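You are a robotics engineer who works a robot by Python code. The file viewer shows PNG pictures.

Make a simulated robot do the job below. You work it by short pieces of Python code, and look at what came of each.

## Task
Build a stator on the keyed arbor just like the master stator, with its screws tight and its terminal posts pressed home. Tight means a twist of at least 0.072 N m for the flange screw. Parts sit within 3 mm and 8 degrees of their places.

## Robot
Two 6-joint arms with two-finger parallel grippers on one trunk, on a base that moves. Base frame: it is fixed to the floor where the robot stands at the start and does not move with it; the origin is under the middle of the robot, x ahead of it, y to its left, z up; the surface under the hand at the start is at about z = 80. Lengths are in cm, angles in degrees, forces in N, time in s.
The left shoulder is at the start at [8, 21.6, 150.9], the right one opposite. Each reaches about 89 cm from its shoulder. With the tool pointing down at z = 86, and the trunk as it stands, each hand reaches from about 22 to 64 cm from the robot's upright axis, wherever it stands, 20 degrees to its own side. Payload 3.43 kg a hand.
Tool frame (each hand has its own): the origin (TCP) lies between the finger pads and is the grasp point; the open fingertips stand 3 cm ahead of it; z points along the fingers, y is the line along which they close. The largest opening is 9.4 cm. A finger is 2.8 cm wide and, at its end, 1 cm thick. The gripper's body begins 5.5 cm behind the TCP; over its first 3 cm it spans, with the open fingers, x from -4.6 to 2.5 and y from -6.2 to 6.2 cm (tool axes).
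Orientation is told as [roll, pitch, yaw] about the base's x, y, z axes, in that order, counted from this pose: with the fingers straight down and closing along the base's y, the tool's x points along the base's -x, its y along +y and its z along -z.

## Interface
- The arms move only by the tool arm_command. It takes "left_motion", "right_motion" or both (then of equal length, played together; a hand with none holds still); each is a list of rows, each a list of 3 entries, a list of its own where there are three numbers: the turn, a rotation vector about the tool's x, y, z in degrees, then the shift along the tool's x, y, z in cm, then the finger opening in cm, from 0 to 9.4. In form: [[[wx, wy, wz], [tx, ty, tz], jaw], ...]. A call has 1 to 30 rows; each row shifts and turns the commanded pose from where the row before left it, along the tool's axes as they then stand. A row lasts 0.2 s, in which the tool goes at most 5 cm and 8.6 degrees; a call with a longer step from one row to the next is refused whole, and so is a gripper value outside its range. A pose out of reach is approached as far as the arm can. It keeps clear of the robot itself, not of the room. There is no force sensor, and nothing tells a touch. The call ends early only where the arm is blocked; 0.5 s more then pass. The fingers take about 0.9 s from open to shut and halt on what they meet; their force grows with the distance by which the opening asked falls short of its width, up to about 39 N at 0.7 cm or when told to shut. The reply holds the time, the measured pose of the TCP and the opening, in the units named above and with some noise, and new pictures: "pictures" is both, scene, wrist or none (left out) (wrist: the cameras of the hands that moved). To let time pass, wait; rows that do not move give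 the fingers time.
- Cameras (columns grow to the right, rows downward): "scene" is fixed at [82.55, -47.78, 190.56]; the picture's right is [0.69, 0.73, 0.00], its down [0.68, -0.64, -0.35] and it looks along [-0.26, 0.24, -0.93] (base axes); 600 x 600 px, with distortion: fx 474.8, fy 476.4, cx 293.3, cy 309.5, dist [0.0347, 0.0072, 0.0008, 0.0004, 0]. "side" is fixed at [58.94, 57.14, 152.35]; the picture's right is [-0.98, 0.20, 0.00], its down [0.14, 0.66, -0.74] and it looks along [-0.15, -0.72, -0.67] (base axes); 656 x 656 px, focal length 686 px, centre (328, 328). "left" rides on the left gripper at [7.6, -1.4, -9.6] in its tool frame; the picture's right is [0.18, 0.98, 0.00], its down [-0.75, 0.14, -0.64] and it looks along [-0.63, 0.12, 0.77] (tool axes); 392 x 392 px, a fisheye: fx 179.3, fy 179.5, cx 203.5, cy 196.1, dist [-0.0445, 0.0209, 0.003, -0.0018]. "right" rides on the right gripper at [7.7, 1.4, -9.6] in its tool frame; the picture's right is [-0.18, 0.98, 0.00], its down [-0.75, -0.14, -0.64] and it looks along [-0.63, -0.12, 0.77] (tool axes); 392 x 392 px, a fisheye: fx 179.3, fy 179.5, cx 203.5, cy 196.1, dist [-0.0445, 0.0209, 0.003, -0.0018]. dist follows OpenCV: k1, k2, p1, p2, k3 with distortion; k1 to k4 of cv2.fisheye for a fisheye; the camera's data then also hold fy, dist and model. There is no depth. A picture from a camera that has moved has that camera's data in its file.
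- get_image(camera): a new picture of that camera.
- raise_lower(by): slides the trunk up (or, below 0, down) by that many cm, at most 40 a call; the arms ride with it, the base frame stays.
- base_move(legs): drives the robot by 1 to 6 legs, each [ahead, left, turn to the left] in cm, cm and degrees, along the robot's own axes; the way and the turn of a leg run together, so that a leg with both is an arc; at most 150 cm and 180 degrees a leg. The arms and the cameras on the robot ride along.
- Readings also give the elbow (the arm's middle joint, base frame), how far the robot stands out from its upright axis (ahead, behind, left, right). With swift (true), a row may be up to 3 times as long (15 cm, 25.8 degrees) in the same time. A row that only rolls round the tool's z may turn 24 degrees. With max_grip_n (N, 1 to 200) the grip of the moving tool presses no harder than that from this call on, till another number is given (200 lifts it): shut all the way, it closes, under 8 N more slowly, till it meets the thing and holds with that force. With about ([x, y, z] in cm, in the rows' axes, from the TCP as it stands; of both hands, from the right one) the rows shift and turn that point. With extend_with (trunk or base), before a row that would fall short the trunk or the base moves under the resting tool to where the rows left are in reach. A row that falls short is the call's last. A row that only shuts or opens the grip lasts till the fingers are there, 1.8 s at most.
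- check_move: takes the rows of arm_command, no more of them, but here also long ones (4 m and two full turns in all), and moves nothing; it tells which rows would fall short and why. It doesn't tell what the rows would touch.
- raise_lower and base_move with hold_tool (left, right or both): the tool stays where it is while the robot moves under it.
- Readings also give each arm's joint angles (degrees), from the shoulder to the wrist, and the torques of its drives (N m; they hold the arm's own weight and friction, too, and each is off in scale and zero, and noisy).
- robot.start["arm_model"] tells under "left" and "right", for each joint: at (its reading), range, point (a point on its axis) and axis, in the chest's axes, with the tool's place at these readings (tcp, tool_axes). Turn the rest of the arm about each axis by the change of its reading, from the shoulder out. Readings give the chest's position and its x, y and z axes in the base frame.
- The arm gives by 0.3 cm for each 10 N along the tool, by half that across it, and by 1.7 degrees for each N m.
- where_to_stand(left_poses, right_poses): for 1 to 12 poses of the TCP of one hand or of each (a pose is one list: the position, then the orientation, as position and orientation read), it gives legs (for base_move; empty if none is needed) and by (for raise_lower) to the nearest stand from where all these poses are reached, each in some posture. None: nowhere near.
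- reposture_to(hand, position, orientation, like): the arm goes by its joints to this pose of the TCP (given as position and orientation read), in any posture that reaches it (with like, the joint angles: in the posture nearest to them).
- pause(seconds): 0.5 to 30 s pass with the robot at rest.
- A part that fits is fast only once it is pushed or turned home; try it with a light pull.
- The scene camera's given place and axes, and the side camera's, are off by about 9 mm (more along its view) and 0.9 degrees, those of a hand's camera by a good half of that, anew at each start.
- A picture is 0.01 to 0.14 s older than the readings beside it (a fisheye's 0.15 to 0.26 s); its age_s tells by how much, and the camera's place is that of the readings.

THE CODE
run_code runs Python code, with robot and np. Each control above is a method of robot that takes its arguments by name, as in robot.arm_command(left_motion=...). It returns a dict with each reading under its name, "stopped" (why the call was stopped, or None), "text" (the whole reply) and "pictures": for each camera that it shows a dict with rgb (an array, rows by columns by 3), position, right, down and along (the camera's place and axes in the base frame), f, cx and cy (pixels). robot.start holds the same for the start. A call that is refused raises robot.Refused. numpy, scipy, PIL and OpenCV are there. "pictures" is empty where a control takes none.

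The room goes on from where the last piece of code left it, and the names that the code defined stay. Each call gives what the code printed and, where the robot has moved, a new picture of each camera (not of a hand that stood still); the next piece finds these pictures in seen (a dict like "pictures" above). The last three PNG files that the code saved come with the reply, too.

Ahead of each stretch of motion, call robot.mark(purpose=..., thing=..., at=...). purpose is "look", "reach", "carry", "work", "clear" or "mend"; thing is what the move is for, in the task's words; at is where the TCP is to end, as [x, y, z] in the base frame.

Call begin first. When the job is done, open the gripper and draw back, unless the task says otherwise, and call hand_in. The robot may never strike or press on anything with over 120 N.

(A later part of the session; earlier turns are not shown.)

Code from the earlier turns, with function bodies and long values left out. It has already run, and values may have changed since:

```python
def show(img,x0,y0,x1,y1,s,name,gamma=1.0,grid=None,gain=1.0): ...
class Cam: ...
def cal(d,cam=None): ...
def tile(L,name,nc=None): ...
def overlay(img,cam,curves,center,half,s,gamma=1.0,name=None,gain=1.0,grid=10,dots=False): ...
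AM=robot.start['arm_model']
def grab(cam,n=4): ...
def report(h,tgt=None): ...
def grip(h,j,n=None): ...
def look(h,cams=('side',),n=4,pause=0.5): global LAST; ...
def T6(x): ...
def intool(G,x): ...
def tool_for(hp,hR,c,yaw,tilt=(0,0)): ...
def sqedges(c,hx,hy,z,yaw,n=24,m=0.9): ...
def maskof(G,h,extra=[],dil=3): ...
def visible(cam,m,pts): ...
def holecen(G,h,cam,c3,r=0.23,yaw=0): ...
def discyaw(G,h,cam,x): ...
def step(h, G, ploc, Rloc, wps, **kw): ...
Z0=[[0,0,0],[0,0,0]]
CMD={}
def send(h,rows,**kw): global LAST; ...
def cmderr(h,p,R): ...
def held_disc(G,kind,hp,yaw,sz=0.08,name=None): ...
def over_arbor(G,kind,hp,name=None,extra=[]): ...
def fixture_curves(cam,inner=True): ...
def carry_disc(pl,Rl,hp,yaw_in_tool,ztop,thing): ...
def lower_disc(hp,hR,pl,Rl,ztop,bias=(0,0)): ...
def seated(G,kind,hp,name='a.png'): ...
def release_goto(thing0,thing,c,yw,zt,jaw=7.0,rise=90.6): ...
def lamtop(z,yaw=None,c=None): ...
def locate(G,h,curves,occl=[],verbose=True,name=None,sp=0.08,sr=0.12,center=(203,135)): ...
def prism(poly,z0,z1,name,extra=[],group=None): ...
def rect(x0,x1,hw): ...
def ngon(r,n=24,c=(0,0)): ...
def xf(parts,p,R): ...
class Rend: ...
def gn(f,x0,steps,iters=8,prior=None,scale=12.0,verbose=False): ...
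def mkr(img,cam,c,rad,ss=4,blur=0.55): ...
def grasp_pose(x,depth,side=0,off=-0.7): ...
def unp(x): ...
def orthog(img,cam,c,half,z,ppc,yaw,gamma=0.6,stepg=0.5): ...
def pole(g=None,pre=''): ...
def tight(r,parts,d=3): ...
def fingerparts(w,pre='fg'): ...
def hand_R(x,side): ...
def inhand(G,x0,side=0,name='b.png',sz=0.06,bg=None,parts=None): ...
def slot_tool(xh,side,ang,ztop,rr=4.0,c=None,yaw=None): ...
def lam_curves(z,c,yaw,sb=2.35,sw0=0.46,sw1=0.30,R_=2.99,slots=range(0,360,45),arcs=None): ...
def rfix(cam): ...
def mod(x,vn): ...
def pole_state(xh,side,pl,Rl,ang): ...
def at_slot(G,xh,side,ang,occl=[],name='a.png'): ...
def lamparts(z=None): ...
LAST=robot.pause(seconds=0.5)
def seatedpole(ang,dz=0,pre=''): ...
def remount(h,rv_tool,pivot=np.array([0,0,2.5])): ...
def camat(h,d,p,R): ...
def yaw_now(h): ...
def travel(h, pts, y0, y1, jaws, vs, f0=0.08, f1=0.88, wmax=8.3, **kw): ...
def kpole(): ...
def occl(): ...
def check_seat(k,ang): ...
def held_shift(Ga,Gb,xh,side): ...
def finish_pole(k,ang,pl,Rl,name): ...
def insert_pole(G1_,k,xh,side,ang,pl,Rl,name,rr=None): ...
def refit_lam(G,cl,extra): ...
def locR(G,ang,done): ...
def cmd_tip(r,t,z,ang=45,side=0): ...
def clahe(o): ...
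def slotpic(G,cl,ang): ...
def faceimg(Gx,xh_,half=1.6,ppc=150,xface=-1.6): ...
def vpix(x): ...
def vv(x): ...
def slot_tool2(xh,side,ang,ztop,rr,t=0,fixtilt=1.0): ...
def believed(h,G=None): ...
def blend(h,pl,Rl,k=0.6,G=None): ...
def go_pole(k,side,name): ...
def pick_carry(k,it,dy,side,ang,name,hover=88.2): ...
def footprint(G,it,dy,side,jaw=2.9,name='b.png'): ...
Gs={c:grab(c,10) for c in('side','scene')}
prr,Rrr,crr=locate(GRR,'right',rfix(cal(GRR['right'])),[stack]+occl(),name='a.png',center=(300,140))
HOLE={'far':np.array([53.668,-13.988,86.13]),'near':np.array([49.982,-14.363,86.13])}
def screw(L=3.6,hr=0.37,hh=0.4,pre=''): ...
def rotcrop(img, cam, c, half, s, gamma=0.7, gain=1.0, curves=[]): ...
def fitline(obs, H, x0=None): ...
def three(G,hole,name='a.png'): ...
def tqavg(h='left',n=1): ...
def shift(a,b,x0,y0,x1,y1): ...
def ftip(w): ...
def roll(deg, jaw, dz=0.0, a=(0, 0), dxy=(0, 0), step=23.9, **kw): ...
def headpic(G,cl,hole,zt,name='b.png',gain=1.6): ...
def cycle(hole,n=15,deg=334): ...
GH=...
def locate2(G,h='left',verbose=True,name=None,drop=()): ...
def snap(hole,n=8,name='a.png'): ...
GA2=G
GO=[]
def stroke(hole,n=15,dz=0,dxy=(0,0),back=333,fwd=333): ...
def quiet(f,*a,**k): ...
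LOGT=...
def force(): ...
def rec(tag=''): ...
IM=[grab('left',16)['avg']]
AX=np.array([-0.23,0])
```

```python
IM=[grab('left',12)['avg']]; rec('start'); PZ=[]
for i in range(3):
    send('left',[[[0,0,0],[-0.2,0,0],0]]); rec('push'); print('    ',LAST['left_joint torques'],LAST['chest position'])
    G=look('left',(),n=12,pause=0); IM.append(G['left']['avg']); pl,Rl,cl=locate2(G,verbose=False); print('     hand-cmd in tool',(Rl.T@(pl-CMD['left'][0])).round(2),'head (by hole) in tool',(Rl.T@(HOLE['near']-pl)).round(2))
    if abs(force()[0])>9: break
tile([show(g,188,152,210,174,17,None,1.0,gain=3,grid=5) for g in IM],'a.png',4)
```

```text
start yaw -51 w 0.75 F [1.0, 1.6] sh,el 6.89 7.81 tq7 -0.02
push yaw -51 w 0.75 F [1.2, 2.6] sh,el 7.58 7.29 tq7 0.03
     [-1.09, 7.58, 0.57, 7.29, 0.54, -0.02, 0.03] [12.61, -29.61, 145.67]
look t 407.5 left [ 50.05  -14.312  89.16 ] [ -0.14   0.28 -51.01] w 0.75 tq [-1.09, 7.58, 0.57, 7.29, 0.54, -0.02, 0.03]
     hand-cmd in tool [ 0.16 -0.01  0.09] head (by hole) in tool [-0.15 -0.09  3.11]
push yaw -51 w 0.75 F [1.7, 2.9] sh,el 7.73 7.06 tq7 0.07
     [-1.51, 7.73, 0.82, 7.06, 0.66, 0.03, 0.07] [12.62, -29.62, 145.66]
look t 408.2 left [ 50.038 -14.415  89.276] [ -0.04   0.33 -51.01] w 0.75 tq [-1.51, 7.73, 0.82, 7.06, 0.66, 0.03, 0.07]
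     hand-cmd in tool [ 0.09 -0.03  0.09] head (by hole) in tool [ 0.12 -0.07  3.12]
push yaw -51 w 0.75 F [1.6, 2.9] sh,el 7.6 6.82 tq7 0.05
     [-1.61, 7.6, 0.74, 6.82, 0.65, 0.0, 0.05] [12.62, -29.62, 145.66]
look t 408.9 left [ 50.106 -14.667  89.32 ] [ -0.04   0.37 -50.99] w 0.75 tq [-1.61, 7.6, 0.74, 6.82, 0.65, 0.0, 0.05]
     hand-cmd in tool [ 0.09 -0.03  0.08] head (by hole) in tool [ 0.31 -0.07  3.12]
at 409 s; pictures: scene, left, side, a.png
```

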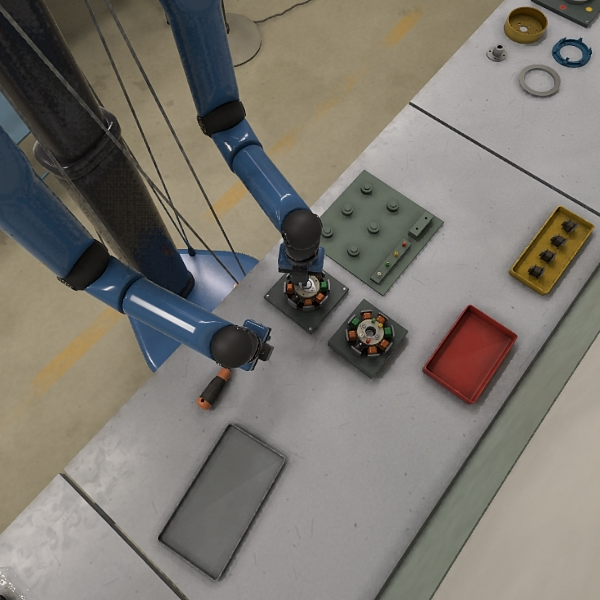

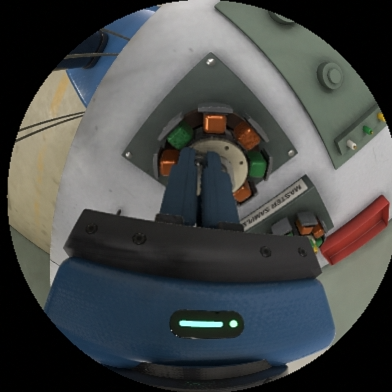

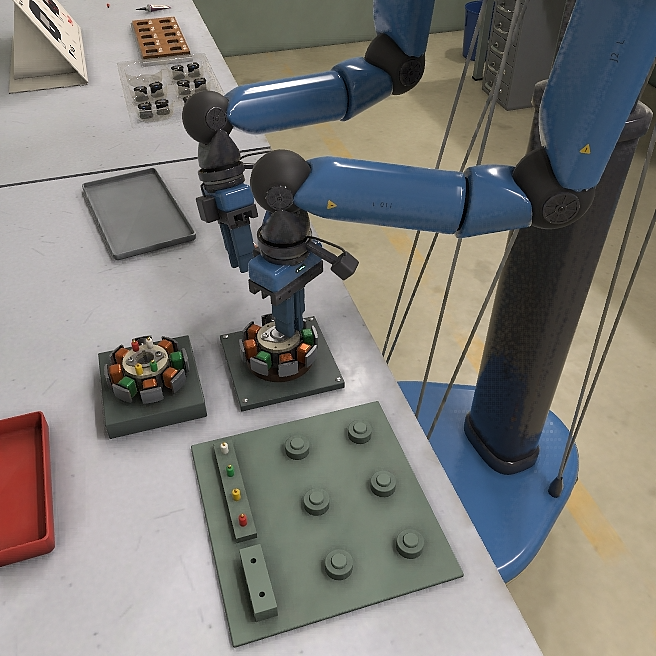

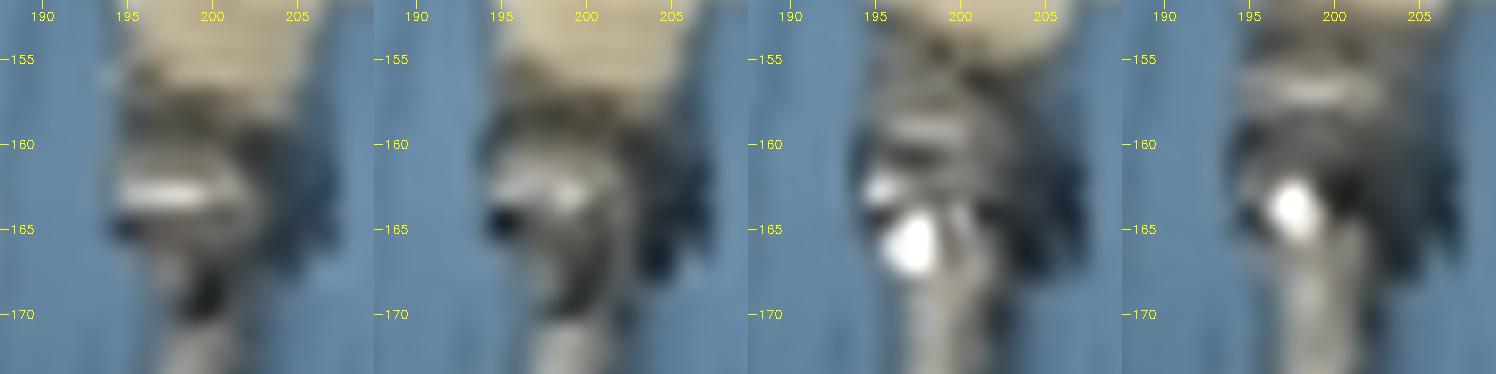

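```python
send('left',[Z0+[0]],max_grip_n=200); rec('full'); IM=[grab('left',12)['avg']]
for i in range(2):
    send('left',[[[0,0,0],[0.22,0,0],0]]); rec('push'); print('    ',LAST['left_joint torques'],LAST['chest position'])
    G=look('left',(),n=12,pause=0); IM.append(G['left']['avg']); pl,Rl,cl=locate2(G,verbose=False); print('     hand-cmd in tool',(Rl.T@(pl-CMD['left'][0])).round(2),'head (by hole) in tool',(Rl.T@(HOLE['near']-pl)).round(2))
    if abs(force()[0])>12 or LAST['left_width']<0.5: break
tile([show(g,188,152,210,174,17,None,1.0,gain=3,grid=5) for g in IM],'a.png',4)
```

```text
full yaw -51 w 0.75 F [1.4, 3.1] sh,el 7.46 7.06 tq7 0.01
push yaw -51 w 0.75 F [-1.1, 1.6] sh,el 6.37 7.65 tq7 -0.02
     [0.48, 6.37, 0.92, 7.65, 0.04, -0.29, -0.02] [12.4, -29.67, 145.81]
look t 409.7 left [ 50.112 -14.677  89.314] [ -0.08   0.26 -51.  ] w 0.75 tq [0.48, 6.37, 0.92, 7.65, 0.04, -0.29, -0.02]
     hand-cmd in tool [-0.17 -0.03  0.08] head (by hole) in tool [ 0.36 -0.07  3.12]
push yaw -51 w 0.75 F [-2.1, 0.8] sh,el 6.42 7.32 tq7 -0.02
     [0.4, 6.42, 0.65, 7.32, -0.26, -0.35, -0.02] [12.41, -29.64, 145.81]
look t 410.2 left [ 50.078 -14.418  89.14 ] [ -0.09   0.06 -51.03] w 0.75 tq [0.4, 6.42, 0.65, 7.32, -0.26, -0.35, -0.02]
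     hand-cmd in tool [-0.29 -0.03  0.09] head (by hole) in tool [ 0.27 -0.07  3.11]
at 410 s; pictures: scene, side, a.png
```

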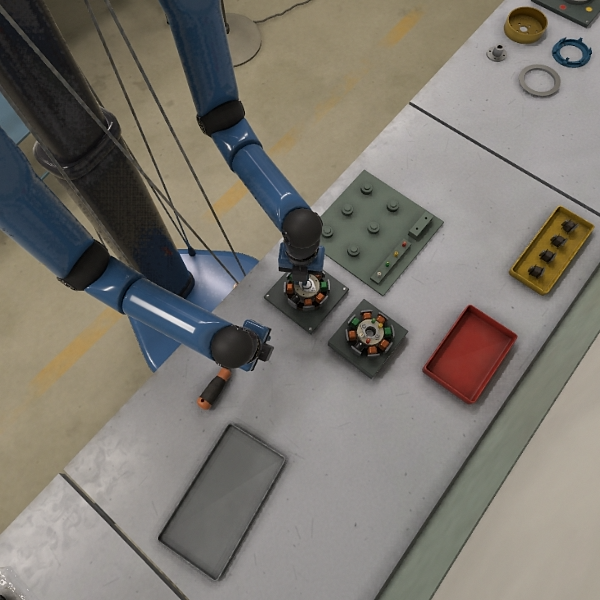

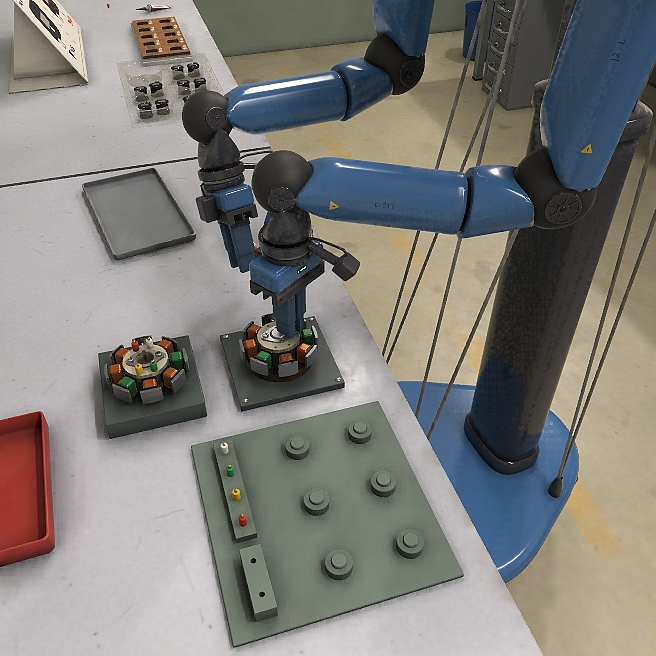

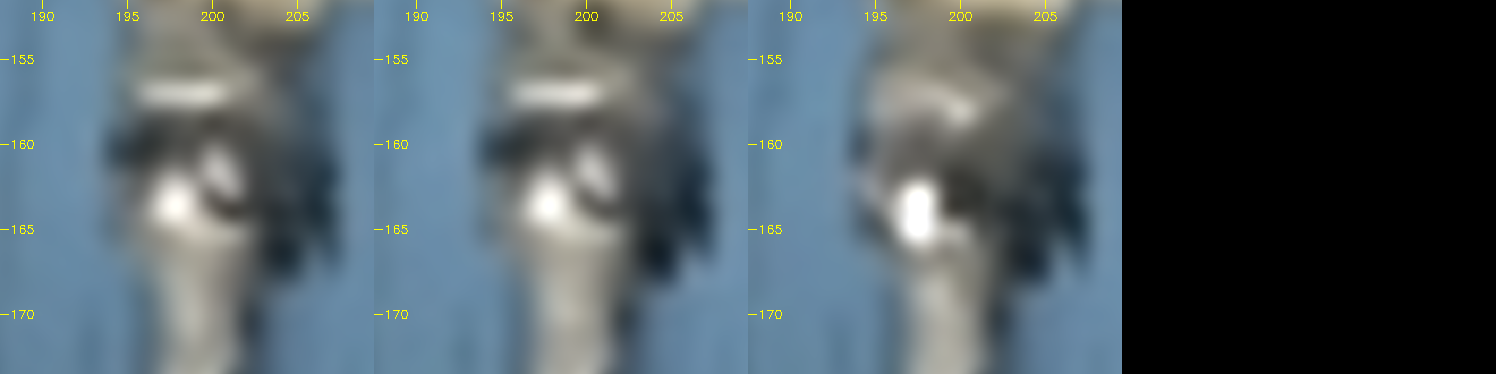

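```python
GD={'right':grab('right',16),'side':grab('side',10),'scene':grab('scene',10)}
show(GD['right']['avg'],5,95,215,195,7,'a.png',0.7,grid=10)
show(GD['right']['avg'],165,100,210,128,24,'b.png',0.6,grid=5)
tile([show(GH['left']['avg'],173,103,195,125,22,None,1.0,grid=5),show(GA2['left']['avg'],170,111,192,133,22,None,1.0,grid=5),show(Gs['side']['avg'],249,575,271,597,22,None,1.0,grid=5)],'c.png',3)
```

```text
at 410 s; pictures: a.png, b.png, c.png
```

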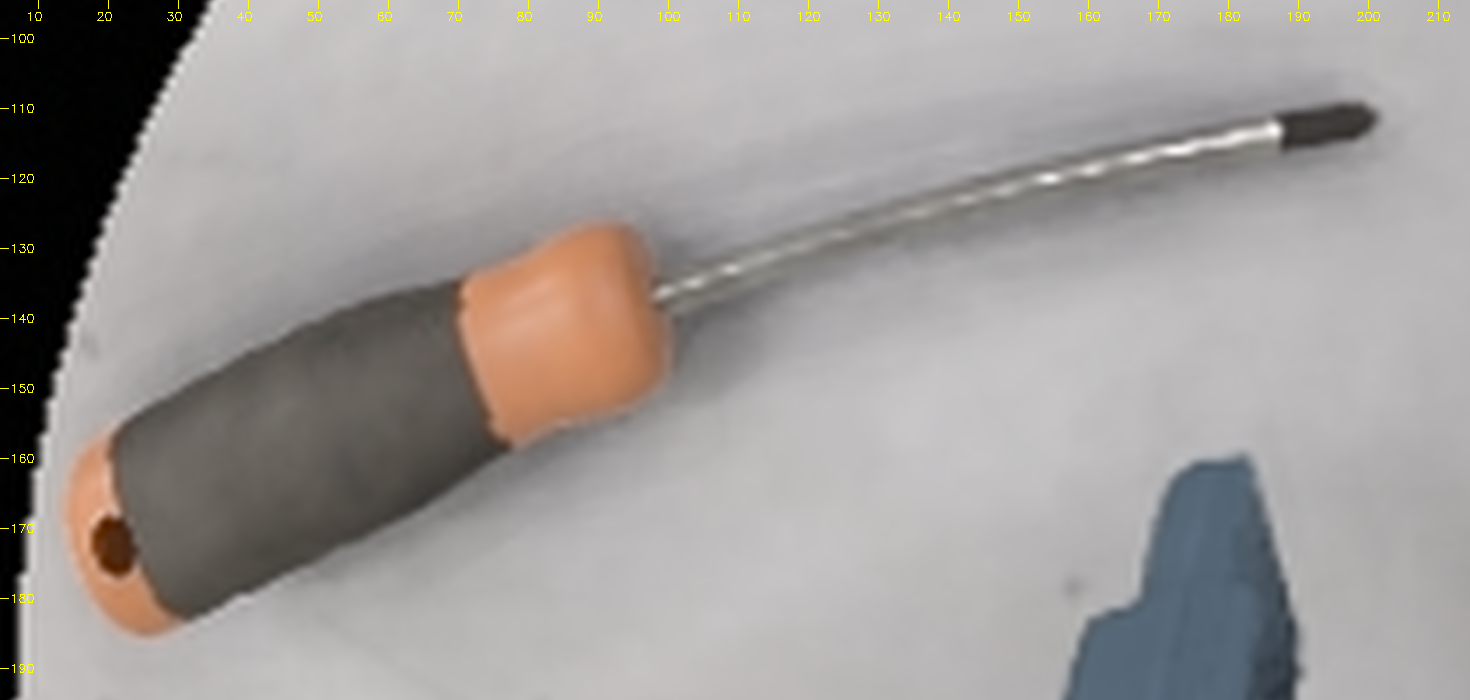

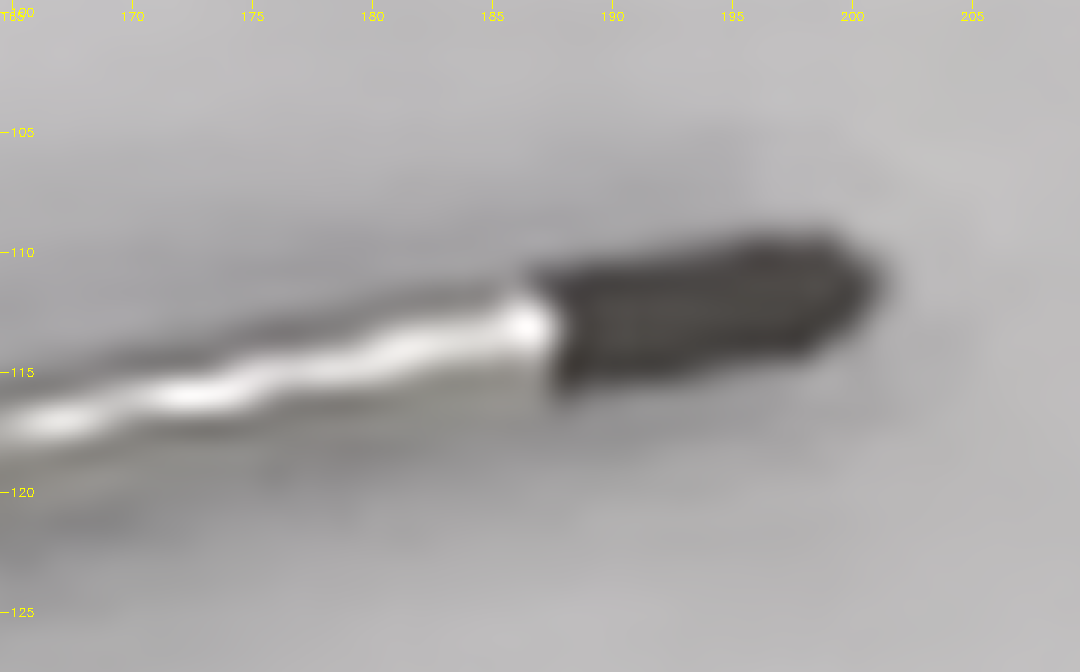

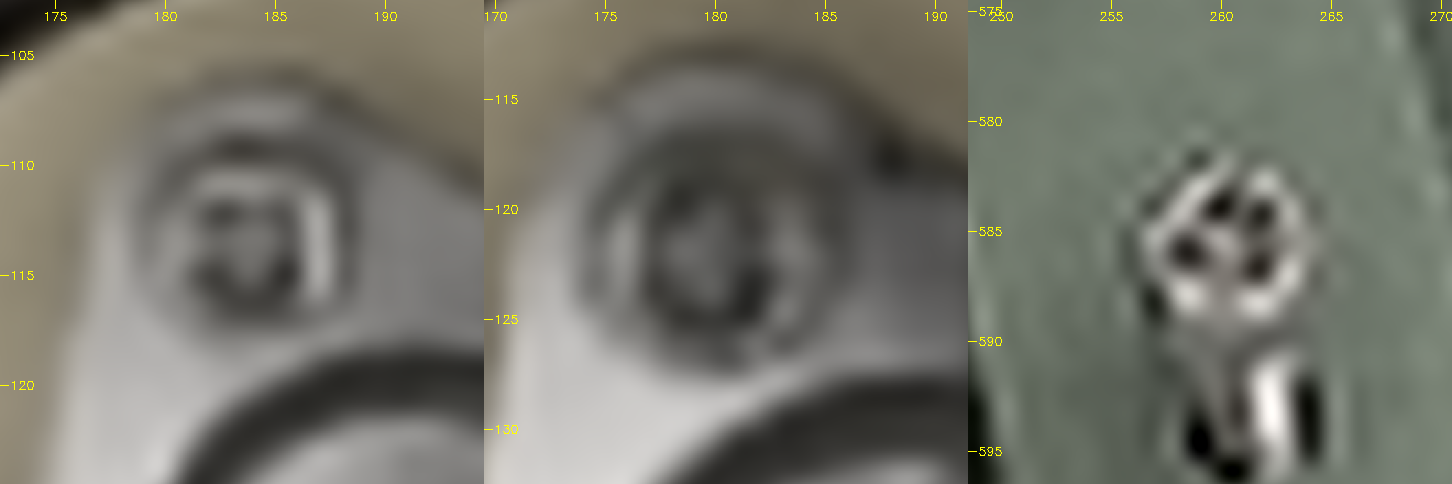

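```python
import inspect
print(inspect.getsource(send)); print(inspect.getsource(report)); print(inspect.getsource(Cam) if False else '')
GS={c:grab(c,4) for c in('scene','side','right','left')}
show(GS['scene']['avg'],0,0,600,600,1.7,'a.png',grid=50)
show(GS['side']['avg'],0,0,656,656,1.5,'b.png',grid=50)
tile([show(GS['right']['avg'],0,0,392,392,2,None,grid=50),show(GS['left']['avg'],0,0,392,392,2,None,grid=50)],'c.png')
print(AM['right']); print(AM['left'])
```

```text
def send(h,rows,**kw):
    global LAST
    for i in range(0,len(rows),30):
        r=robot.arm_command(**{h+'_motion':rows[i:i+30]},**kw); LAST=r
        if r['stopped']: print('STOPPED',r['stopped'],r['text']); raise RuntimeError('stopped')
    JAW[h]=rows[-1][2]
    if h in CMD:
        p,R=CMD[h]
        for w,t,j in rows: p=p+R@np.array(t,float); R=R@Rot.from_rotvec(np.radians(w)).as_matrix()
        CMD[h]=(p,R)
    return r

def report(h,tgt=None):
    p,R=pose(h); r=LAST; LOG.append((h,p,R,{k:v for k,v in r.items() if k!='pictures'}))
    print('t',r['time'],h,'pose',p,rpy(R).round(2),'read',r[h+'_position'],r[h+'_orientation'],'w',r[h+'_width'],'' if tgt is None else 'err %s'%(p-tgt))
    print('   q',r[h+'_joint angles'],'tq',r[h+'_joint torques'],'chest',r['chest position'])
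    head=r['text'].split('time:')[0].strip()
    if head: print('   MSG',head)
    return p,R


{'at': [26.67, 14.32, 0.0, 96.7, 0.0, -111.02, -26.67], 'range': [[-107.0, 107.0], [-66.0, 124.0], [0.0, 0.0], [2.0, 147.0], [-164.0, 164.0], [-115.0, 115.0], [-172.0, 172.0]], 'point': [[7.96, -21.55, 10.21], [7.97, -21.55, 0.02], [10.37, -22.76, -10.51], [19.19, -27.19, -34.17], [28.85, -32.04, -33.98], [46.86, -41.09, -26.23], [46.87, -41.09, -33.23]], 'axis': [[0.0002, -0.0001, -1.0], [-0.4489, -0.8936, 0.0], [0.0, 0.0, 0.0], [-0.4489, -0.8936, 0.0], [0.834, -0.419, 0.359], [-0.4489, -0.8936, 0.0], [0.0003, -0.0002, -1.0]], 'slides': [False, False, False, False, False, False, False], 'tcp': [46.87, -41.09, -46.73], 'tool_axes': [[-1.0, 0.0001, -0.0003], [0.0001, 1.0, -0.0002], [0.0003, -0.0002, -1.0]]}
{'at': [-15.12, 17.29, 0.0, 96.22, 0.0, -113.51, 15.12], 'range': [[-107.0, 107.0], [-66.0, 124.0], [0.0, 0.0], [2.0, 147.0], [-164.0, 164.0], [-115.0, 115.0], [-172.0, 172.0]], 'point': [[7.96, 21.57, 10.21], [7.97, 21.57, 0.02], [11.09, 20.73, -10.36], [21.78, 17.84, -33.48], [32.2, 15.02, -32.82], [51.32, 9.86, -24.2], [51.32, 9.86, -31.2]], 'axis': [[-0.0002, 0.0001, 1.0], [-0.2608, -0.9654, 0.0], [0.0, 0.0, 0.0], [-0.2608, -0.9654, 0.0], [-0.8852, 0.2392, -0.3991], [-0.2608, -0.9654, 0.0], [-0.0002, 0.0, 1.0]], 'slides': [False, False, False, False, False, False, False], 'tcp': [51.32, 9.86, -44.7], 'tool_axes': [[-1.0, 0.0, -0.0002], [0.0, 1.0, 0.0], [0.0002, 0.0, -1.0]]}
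at 410 s; pictures: a.png, b.png, c.png
```

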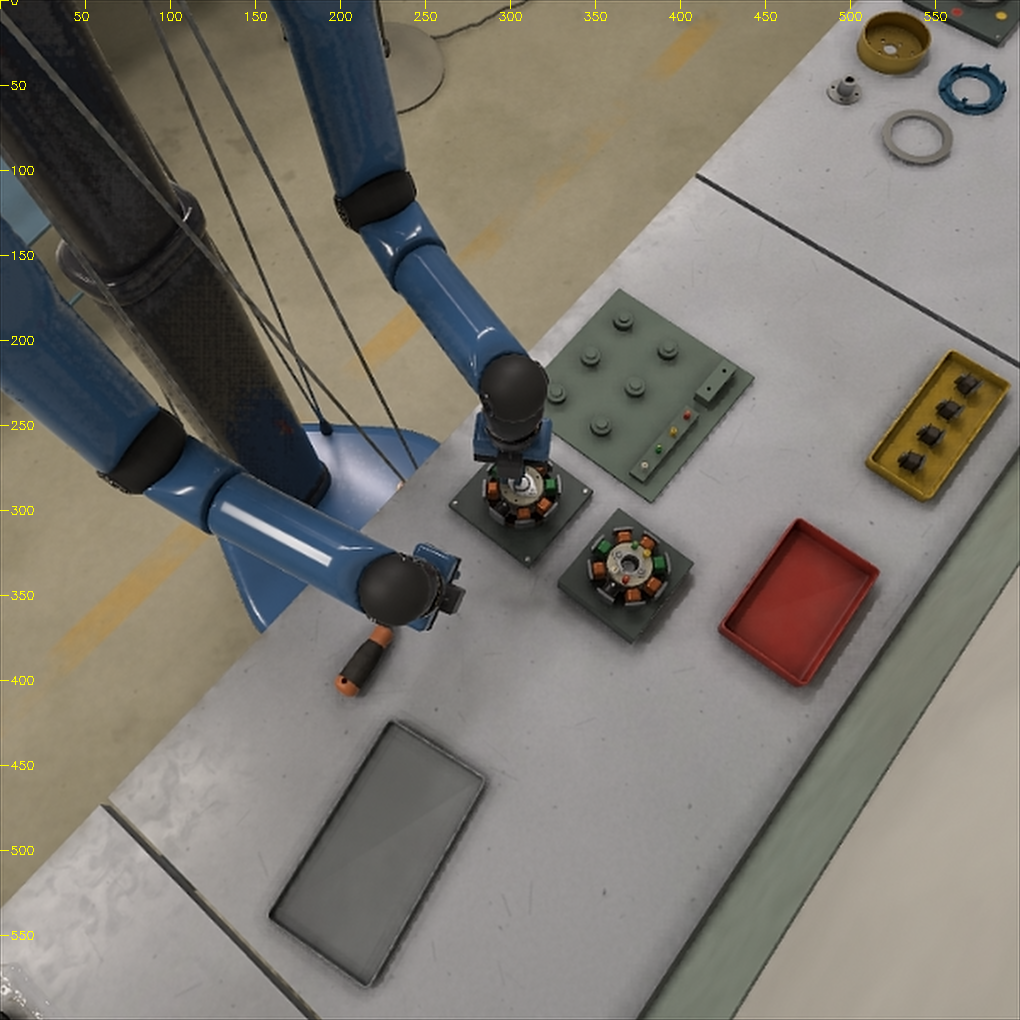

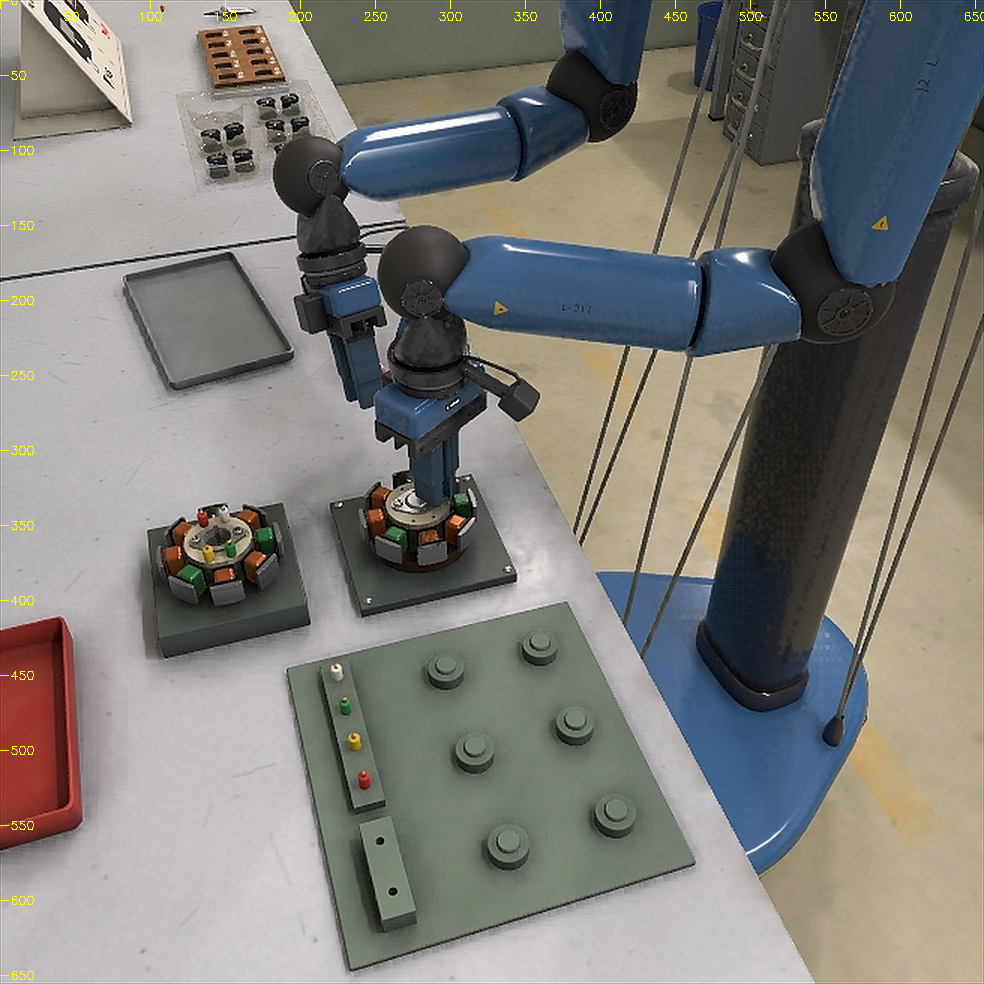

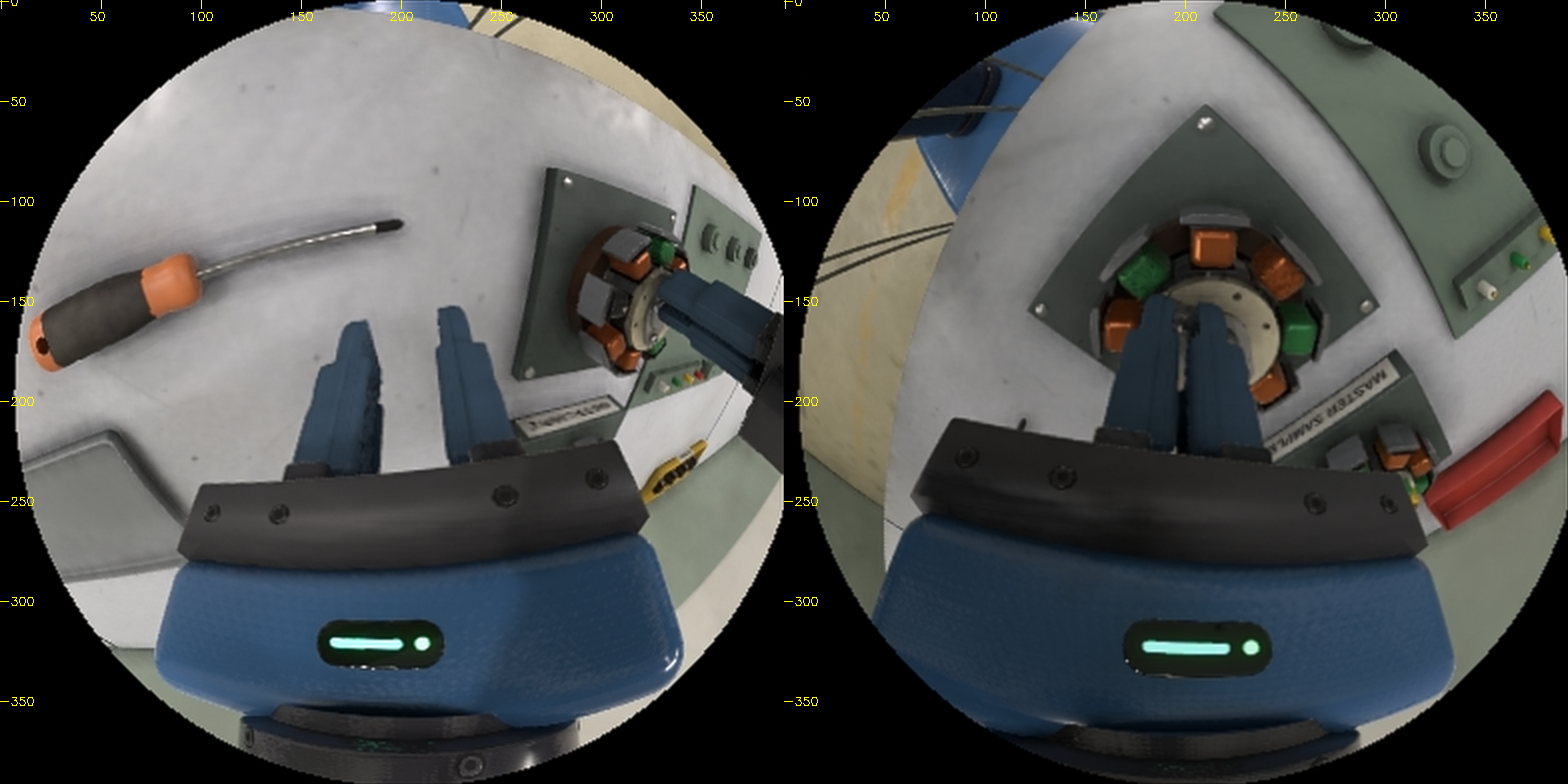

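```python
GS['right']=grab('right',10); GS['scene']=grab('scene',6)
a=show(GS['right']['avg'],5,95,210,195,7,None,grid=10,gamma=0.8)
b=show(GS['scene']['avg'],185,355,245,420,10,None,grid=10,gamma=0.8)
tile([a,b],'a.png',1)
print(crr.pos, cal(GS['right']).pos if False else '')
```

```text
[ 48.312 -37.094  97.757]
at 410 s; pictures: a.png
```

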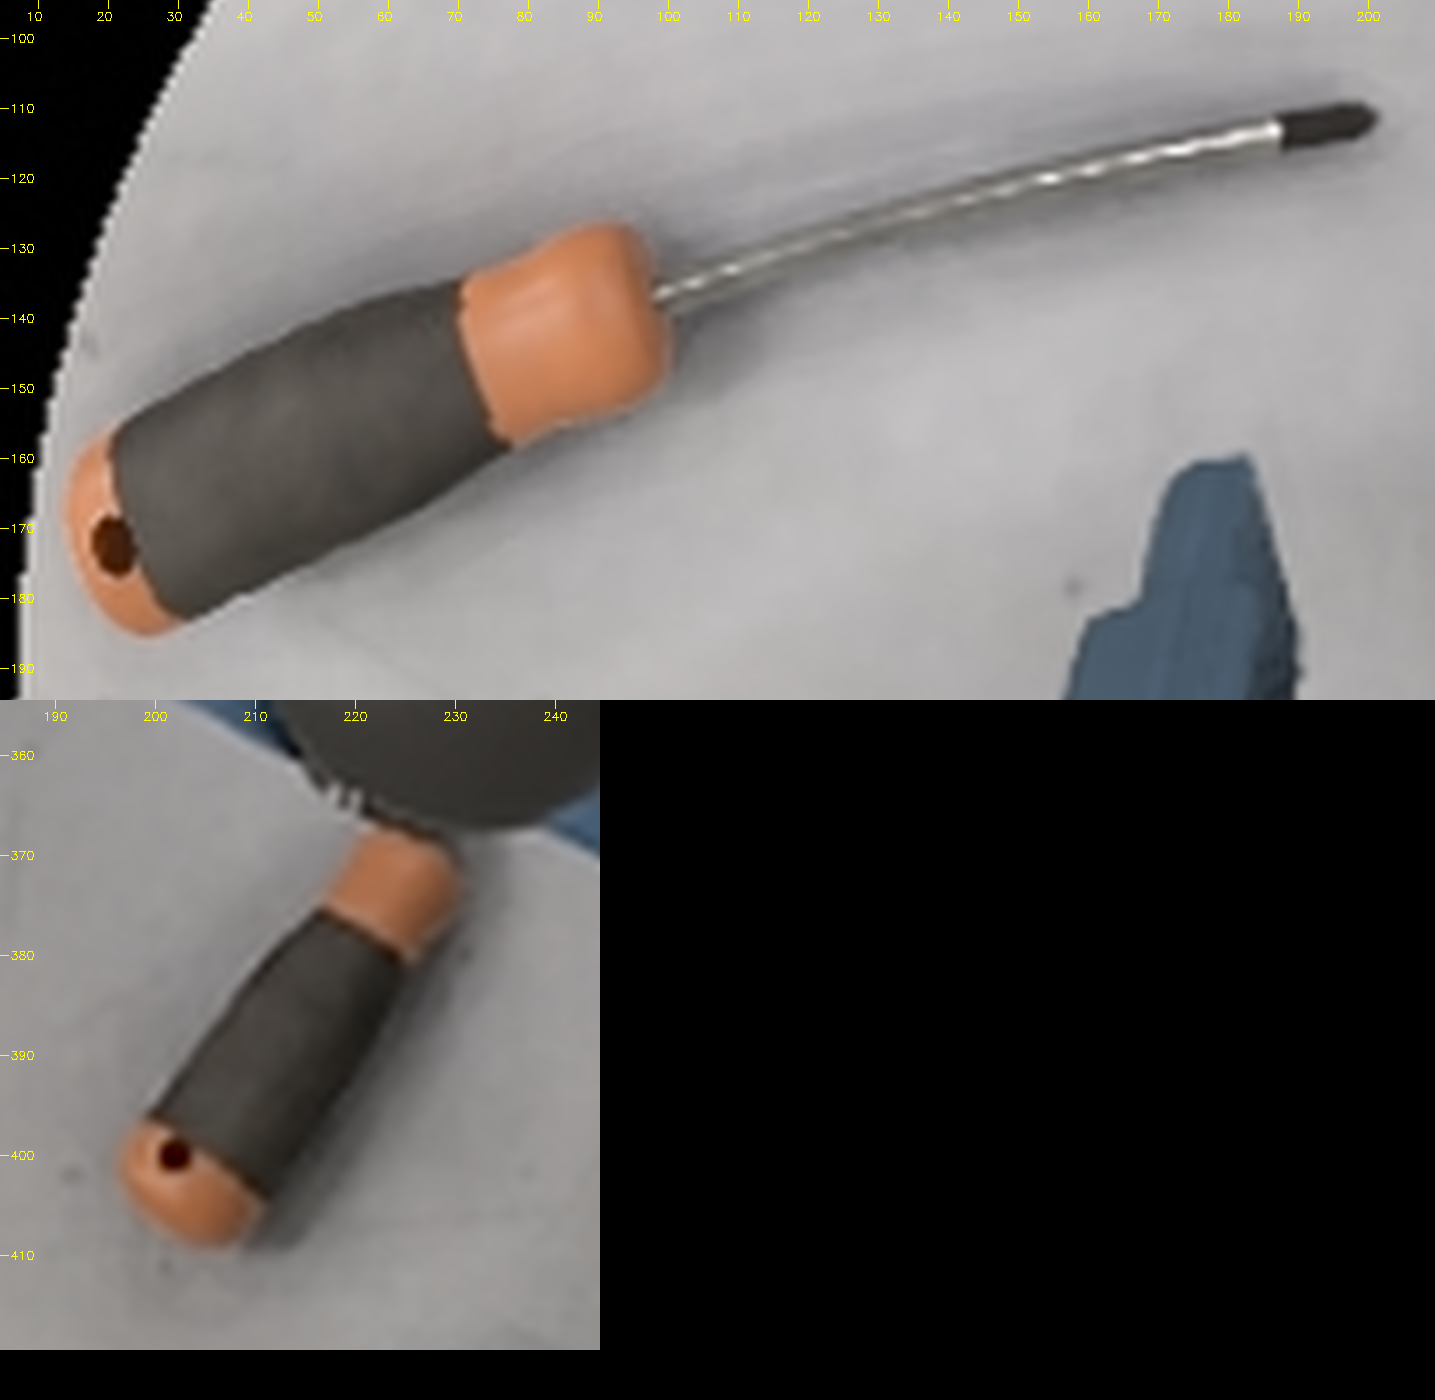

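```python
cs=cal(GS['scene']); cd=cal(GS['side'])
def px(X,Y,x0,y0,s): return np.array([X/s+x0-0.5+0.5/s*0,Y/s+y0-0.5])
R_=lambda X,Y:np.array([(X+0.5)/7+5-0.5,(Y+0.5)/7+95-0.5]); S_=lambda X,Y:np.array([(X+0.5)/10+185-0.5,(Y-700+0.5)/10+355-0.5])
upR=[R_(*p) for p in[(85,450),(110,430),(200,378),(300,326),(380,293),(463,275),(520,257),(560,234),(600,221)]]
loR=[R_(*p) for p in[(150,636),(190,621),(300,569),(400,518),(460,482),(512,446),(560,423),(610,413),(645,397)]]
upS=[S_(*p) for p in[(120,1160),(147,1112),(200,1040),(250,972),(290,930),(322,905),(342,872),(355,845)]]
loS=[S_(*p) for p in[(250,1232),(272,1195),(320,1125),(365,1050),(395,990),(410,962),(437,932),(462,895)]]
tip_uv=R_(1378,118); base_uv=R_(655,298); blk_uv=R_(1282,132)
def sr(cam,uv,A,u):
    d=cam.ray(np.array(uv)); n=np.cross(u,d); n/=np.linalg.norm(n); r=(cam.pos-A)@n
    M=np.array([u,-d]).T; st=np.linalg.lstsq(M,cam.pos-A,rcond=None)[0]; return st[0],r
for zt,zh in[(80.5,81.75),(81.2,81.75),(81.7,81.75)]:
    T=crr.onz(tip_uv,zt); Hc=cs.onz(S_(200,1178),zh); u=(T-Hc)/np.linalg.norm(T-Hc); print('T',T,'H',Hc,'u',u,np.linalg.norm(T-Hc))
    for nm,cam,L in[('upR',crr,upR),('loR',crr,loR),('upS',cs,upS),('loS',cs,loS),('base,blk',crr,[base_uv,blk_uv])]:
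        print(nm,[tuple(np.round(sr(cam,p,Hc,u),2).tolist()) for p in L])
st=robot.start['pictures']; print(st.keys())
o=[]
for c in('scene','side'):
    cam=cal(st[c],c); o.append(overlay(st[c]['rgb'],cam,[np.array([[50.3,-30.9,80.6]]),np.array([[54.5,-50.5,81.7]])],np.array([52.4,-40.7,81]),60,7))
tile(o,'a.png')
```

```text
T [ 50.348 -30.75   80.5  ] H [ 54.928 -49.357  81.75 ] u [-0.239  0.969 -0.065] 19.20344787678801
upR [(-1.0, 1.63), (-0.37, 1.7), (1.6, 1.71), (3.55, 1.7), (4.94, 1.62), (6.24, 1.37), (7.13, 1.29), (7.77, 1.38), (8.37, 1.35)]
loR [(-1.07, -1.39), (-0.15, -1.47), (2.23, -1.5), (4.19, -1.44), (5.3, -1.31), (6.25, -1.12), (7.05, -1.08), (7.8, -1.2), (8.36, -1.17)]
upS [(-0.66, 1.69), (0.52, 1.82), (2.47, 1.79), (4.33, 1.76), (5.61, 1.58), (6.49, 1.31), (7.36, 1.38), (8.03, 1.49)]
loS [(-0.35, -1.61), (0.58, -1.54), (2.44, -1.52), (4.37, -1.39), (5.85, -1.17), (6.57, -1.08), (7.47, -1.19), (8.49, -1.18)]
base,blk [(8.84, 0.07), (17.75, 0.03)]
T [ 50.265 -31.007  81.2  ] H [ 54.928 -49.357  81.75 ] u [-0.246  0.969 -0.029] 18.94109099516654
upR [(-1.02, 1.64), (-0.37, 1.7), (1.65, 1.7), (3.63, 1.69), (5.03, 1.61), (6.33, 1.35), (7.22, 1.27), (7.86, 1.36), (8.45, 1.32)]
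loR [(-1.1, -1.39), (-0.15, -1.47), (2.29, -1.49), (4.27, -1.42), (5.39, -1.29), (6.34, -1.11), (7.14, -1.06), (7.89, -1.18), (8.44, -1.14)]
upS [(-0.63, 1.7), (0.55, 1.81), (2.49, 1.75), (4.34, 1.69), (5.61, 1.48), (6.48, 1.21), (7.34, 1.26), (8.01, 1.36)]
loS [(-0.37, -1.6), (0.56, -1.55), (2.4, -1.56), (4.33, -1.46), (5.81, -1.26), (6.52, -1.18), (7.42, -1.31), (8.43, -1.31)]
base,blk [(8.92, 0.07), (17.56, 0.03)]
T [ 50.206 -31.191  81.7  ] H [ 54.928 -49.357  81.75 ] u [-0.252  0.968 -0.003] 18.769820775034503
upR [(-1.03, 1.64), (-0.37, 1.7), (1.69, 1.7), (3.69, 1.68), (5.11, 1.59), (6.41, 1.34), (7.29, 1.26), (7.93, 1.34), (8.52, 1.3)]
loR [(-1.12, -1.4), (-0.14, -1.47), (2.33, -1.49), (4.34, -1.41), (5.47, -1.28), (6.41, -1.1), (7.21, -1.05), (7.96, -1.17), (8.51, -1.13)]
upS [(-0.61, 1.71), (0.57, 1.8), (2.5, 1.72), (4.35, 1.64), (5.61, 1.42), (6.47, 1.13), (7.34, 1.17), (8.0, 1.27)]
loS [(-0.39, -1.6), (0.54, -1.55), (2.38, -1.59), (4.3, -1.5), (5.78, -1.32), (6.48, -1.26), (7.38, -1.39), (8.38, -1.41)]
base,blk [(8.98, 0.07), (17.44, 0.03)]
dict_keys(['scene', 'right', 'left', 'side'])
at 410 s; pictures: a.png
```

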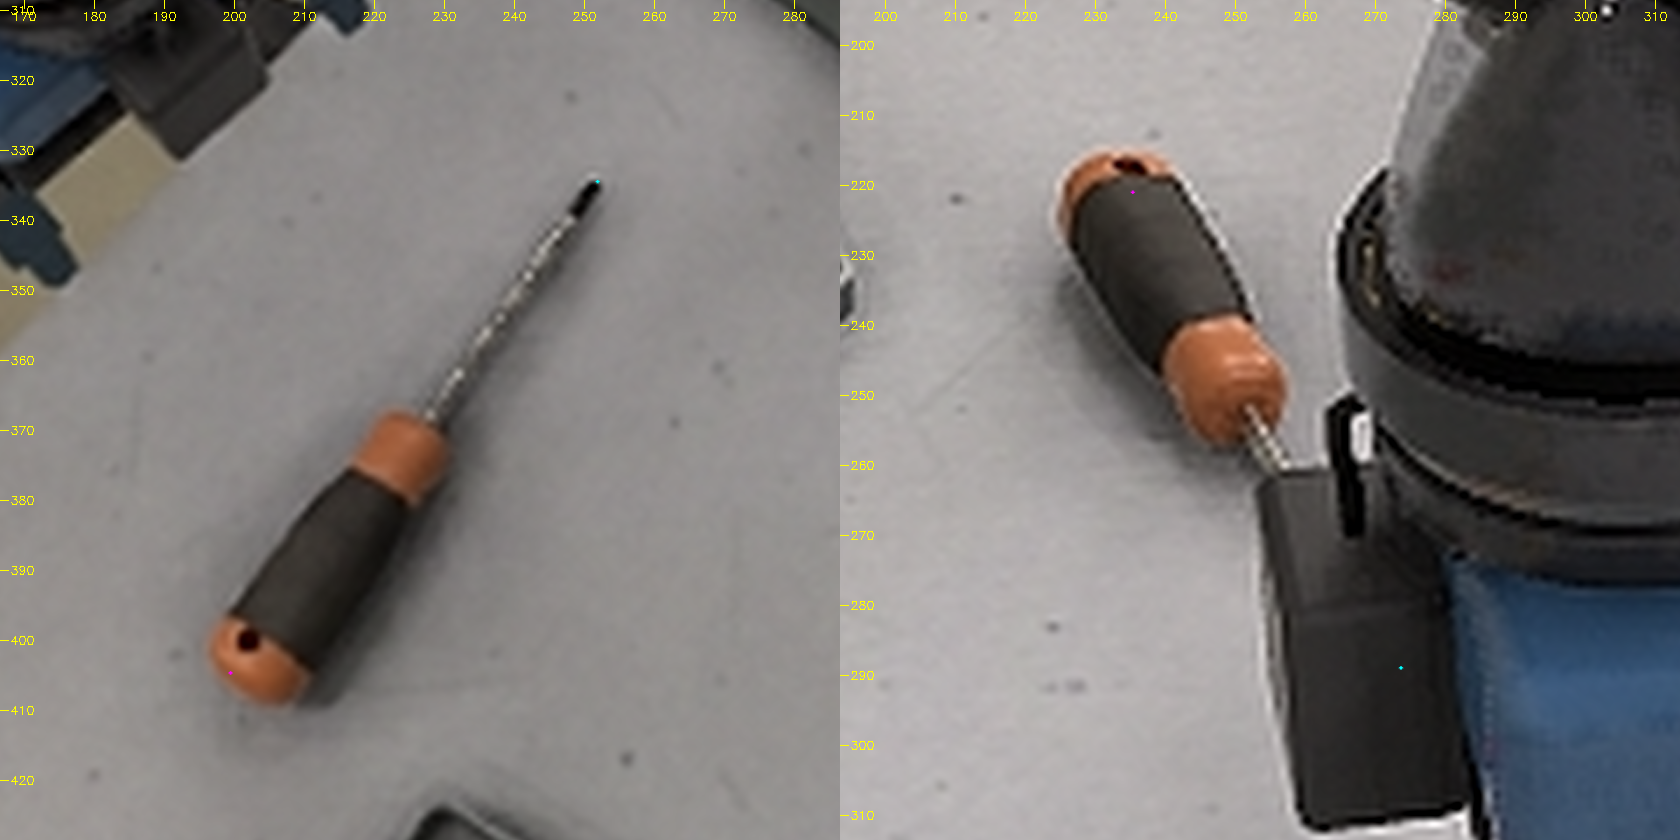

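```python
st=robot.start['pictures']
a=show(st['scene']['rgb'],220,328,262,376,18,None,grid=5)
b=show(st['side']['rgb'],220,210,265,265,16,None,grid=5)
tile([a,b],'a.png')
show(st['right']['rgb'],0,0,392,392,2.5,'b.png',grid=20)
```

```text
at 410 s; pictures: a.png, b.png
```

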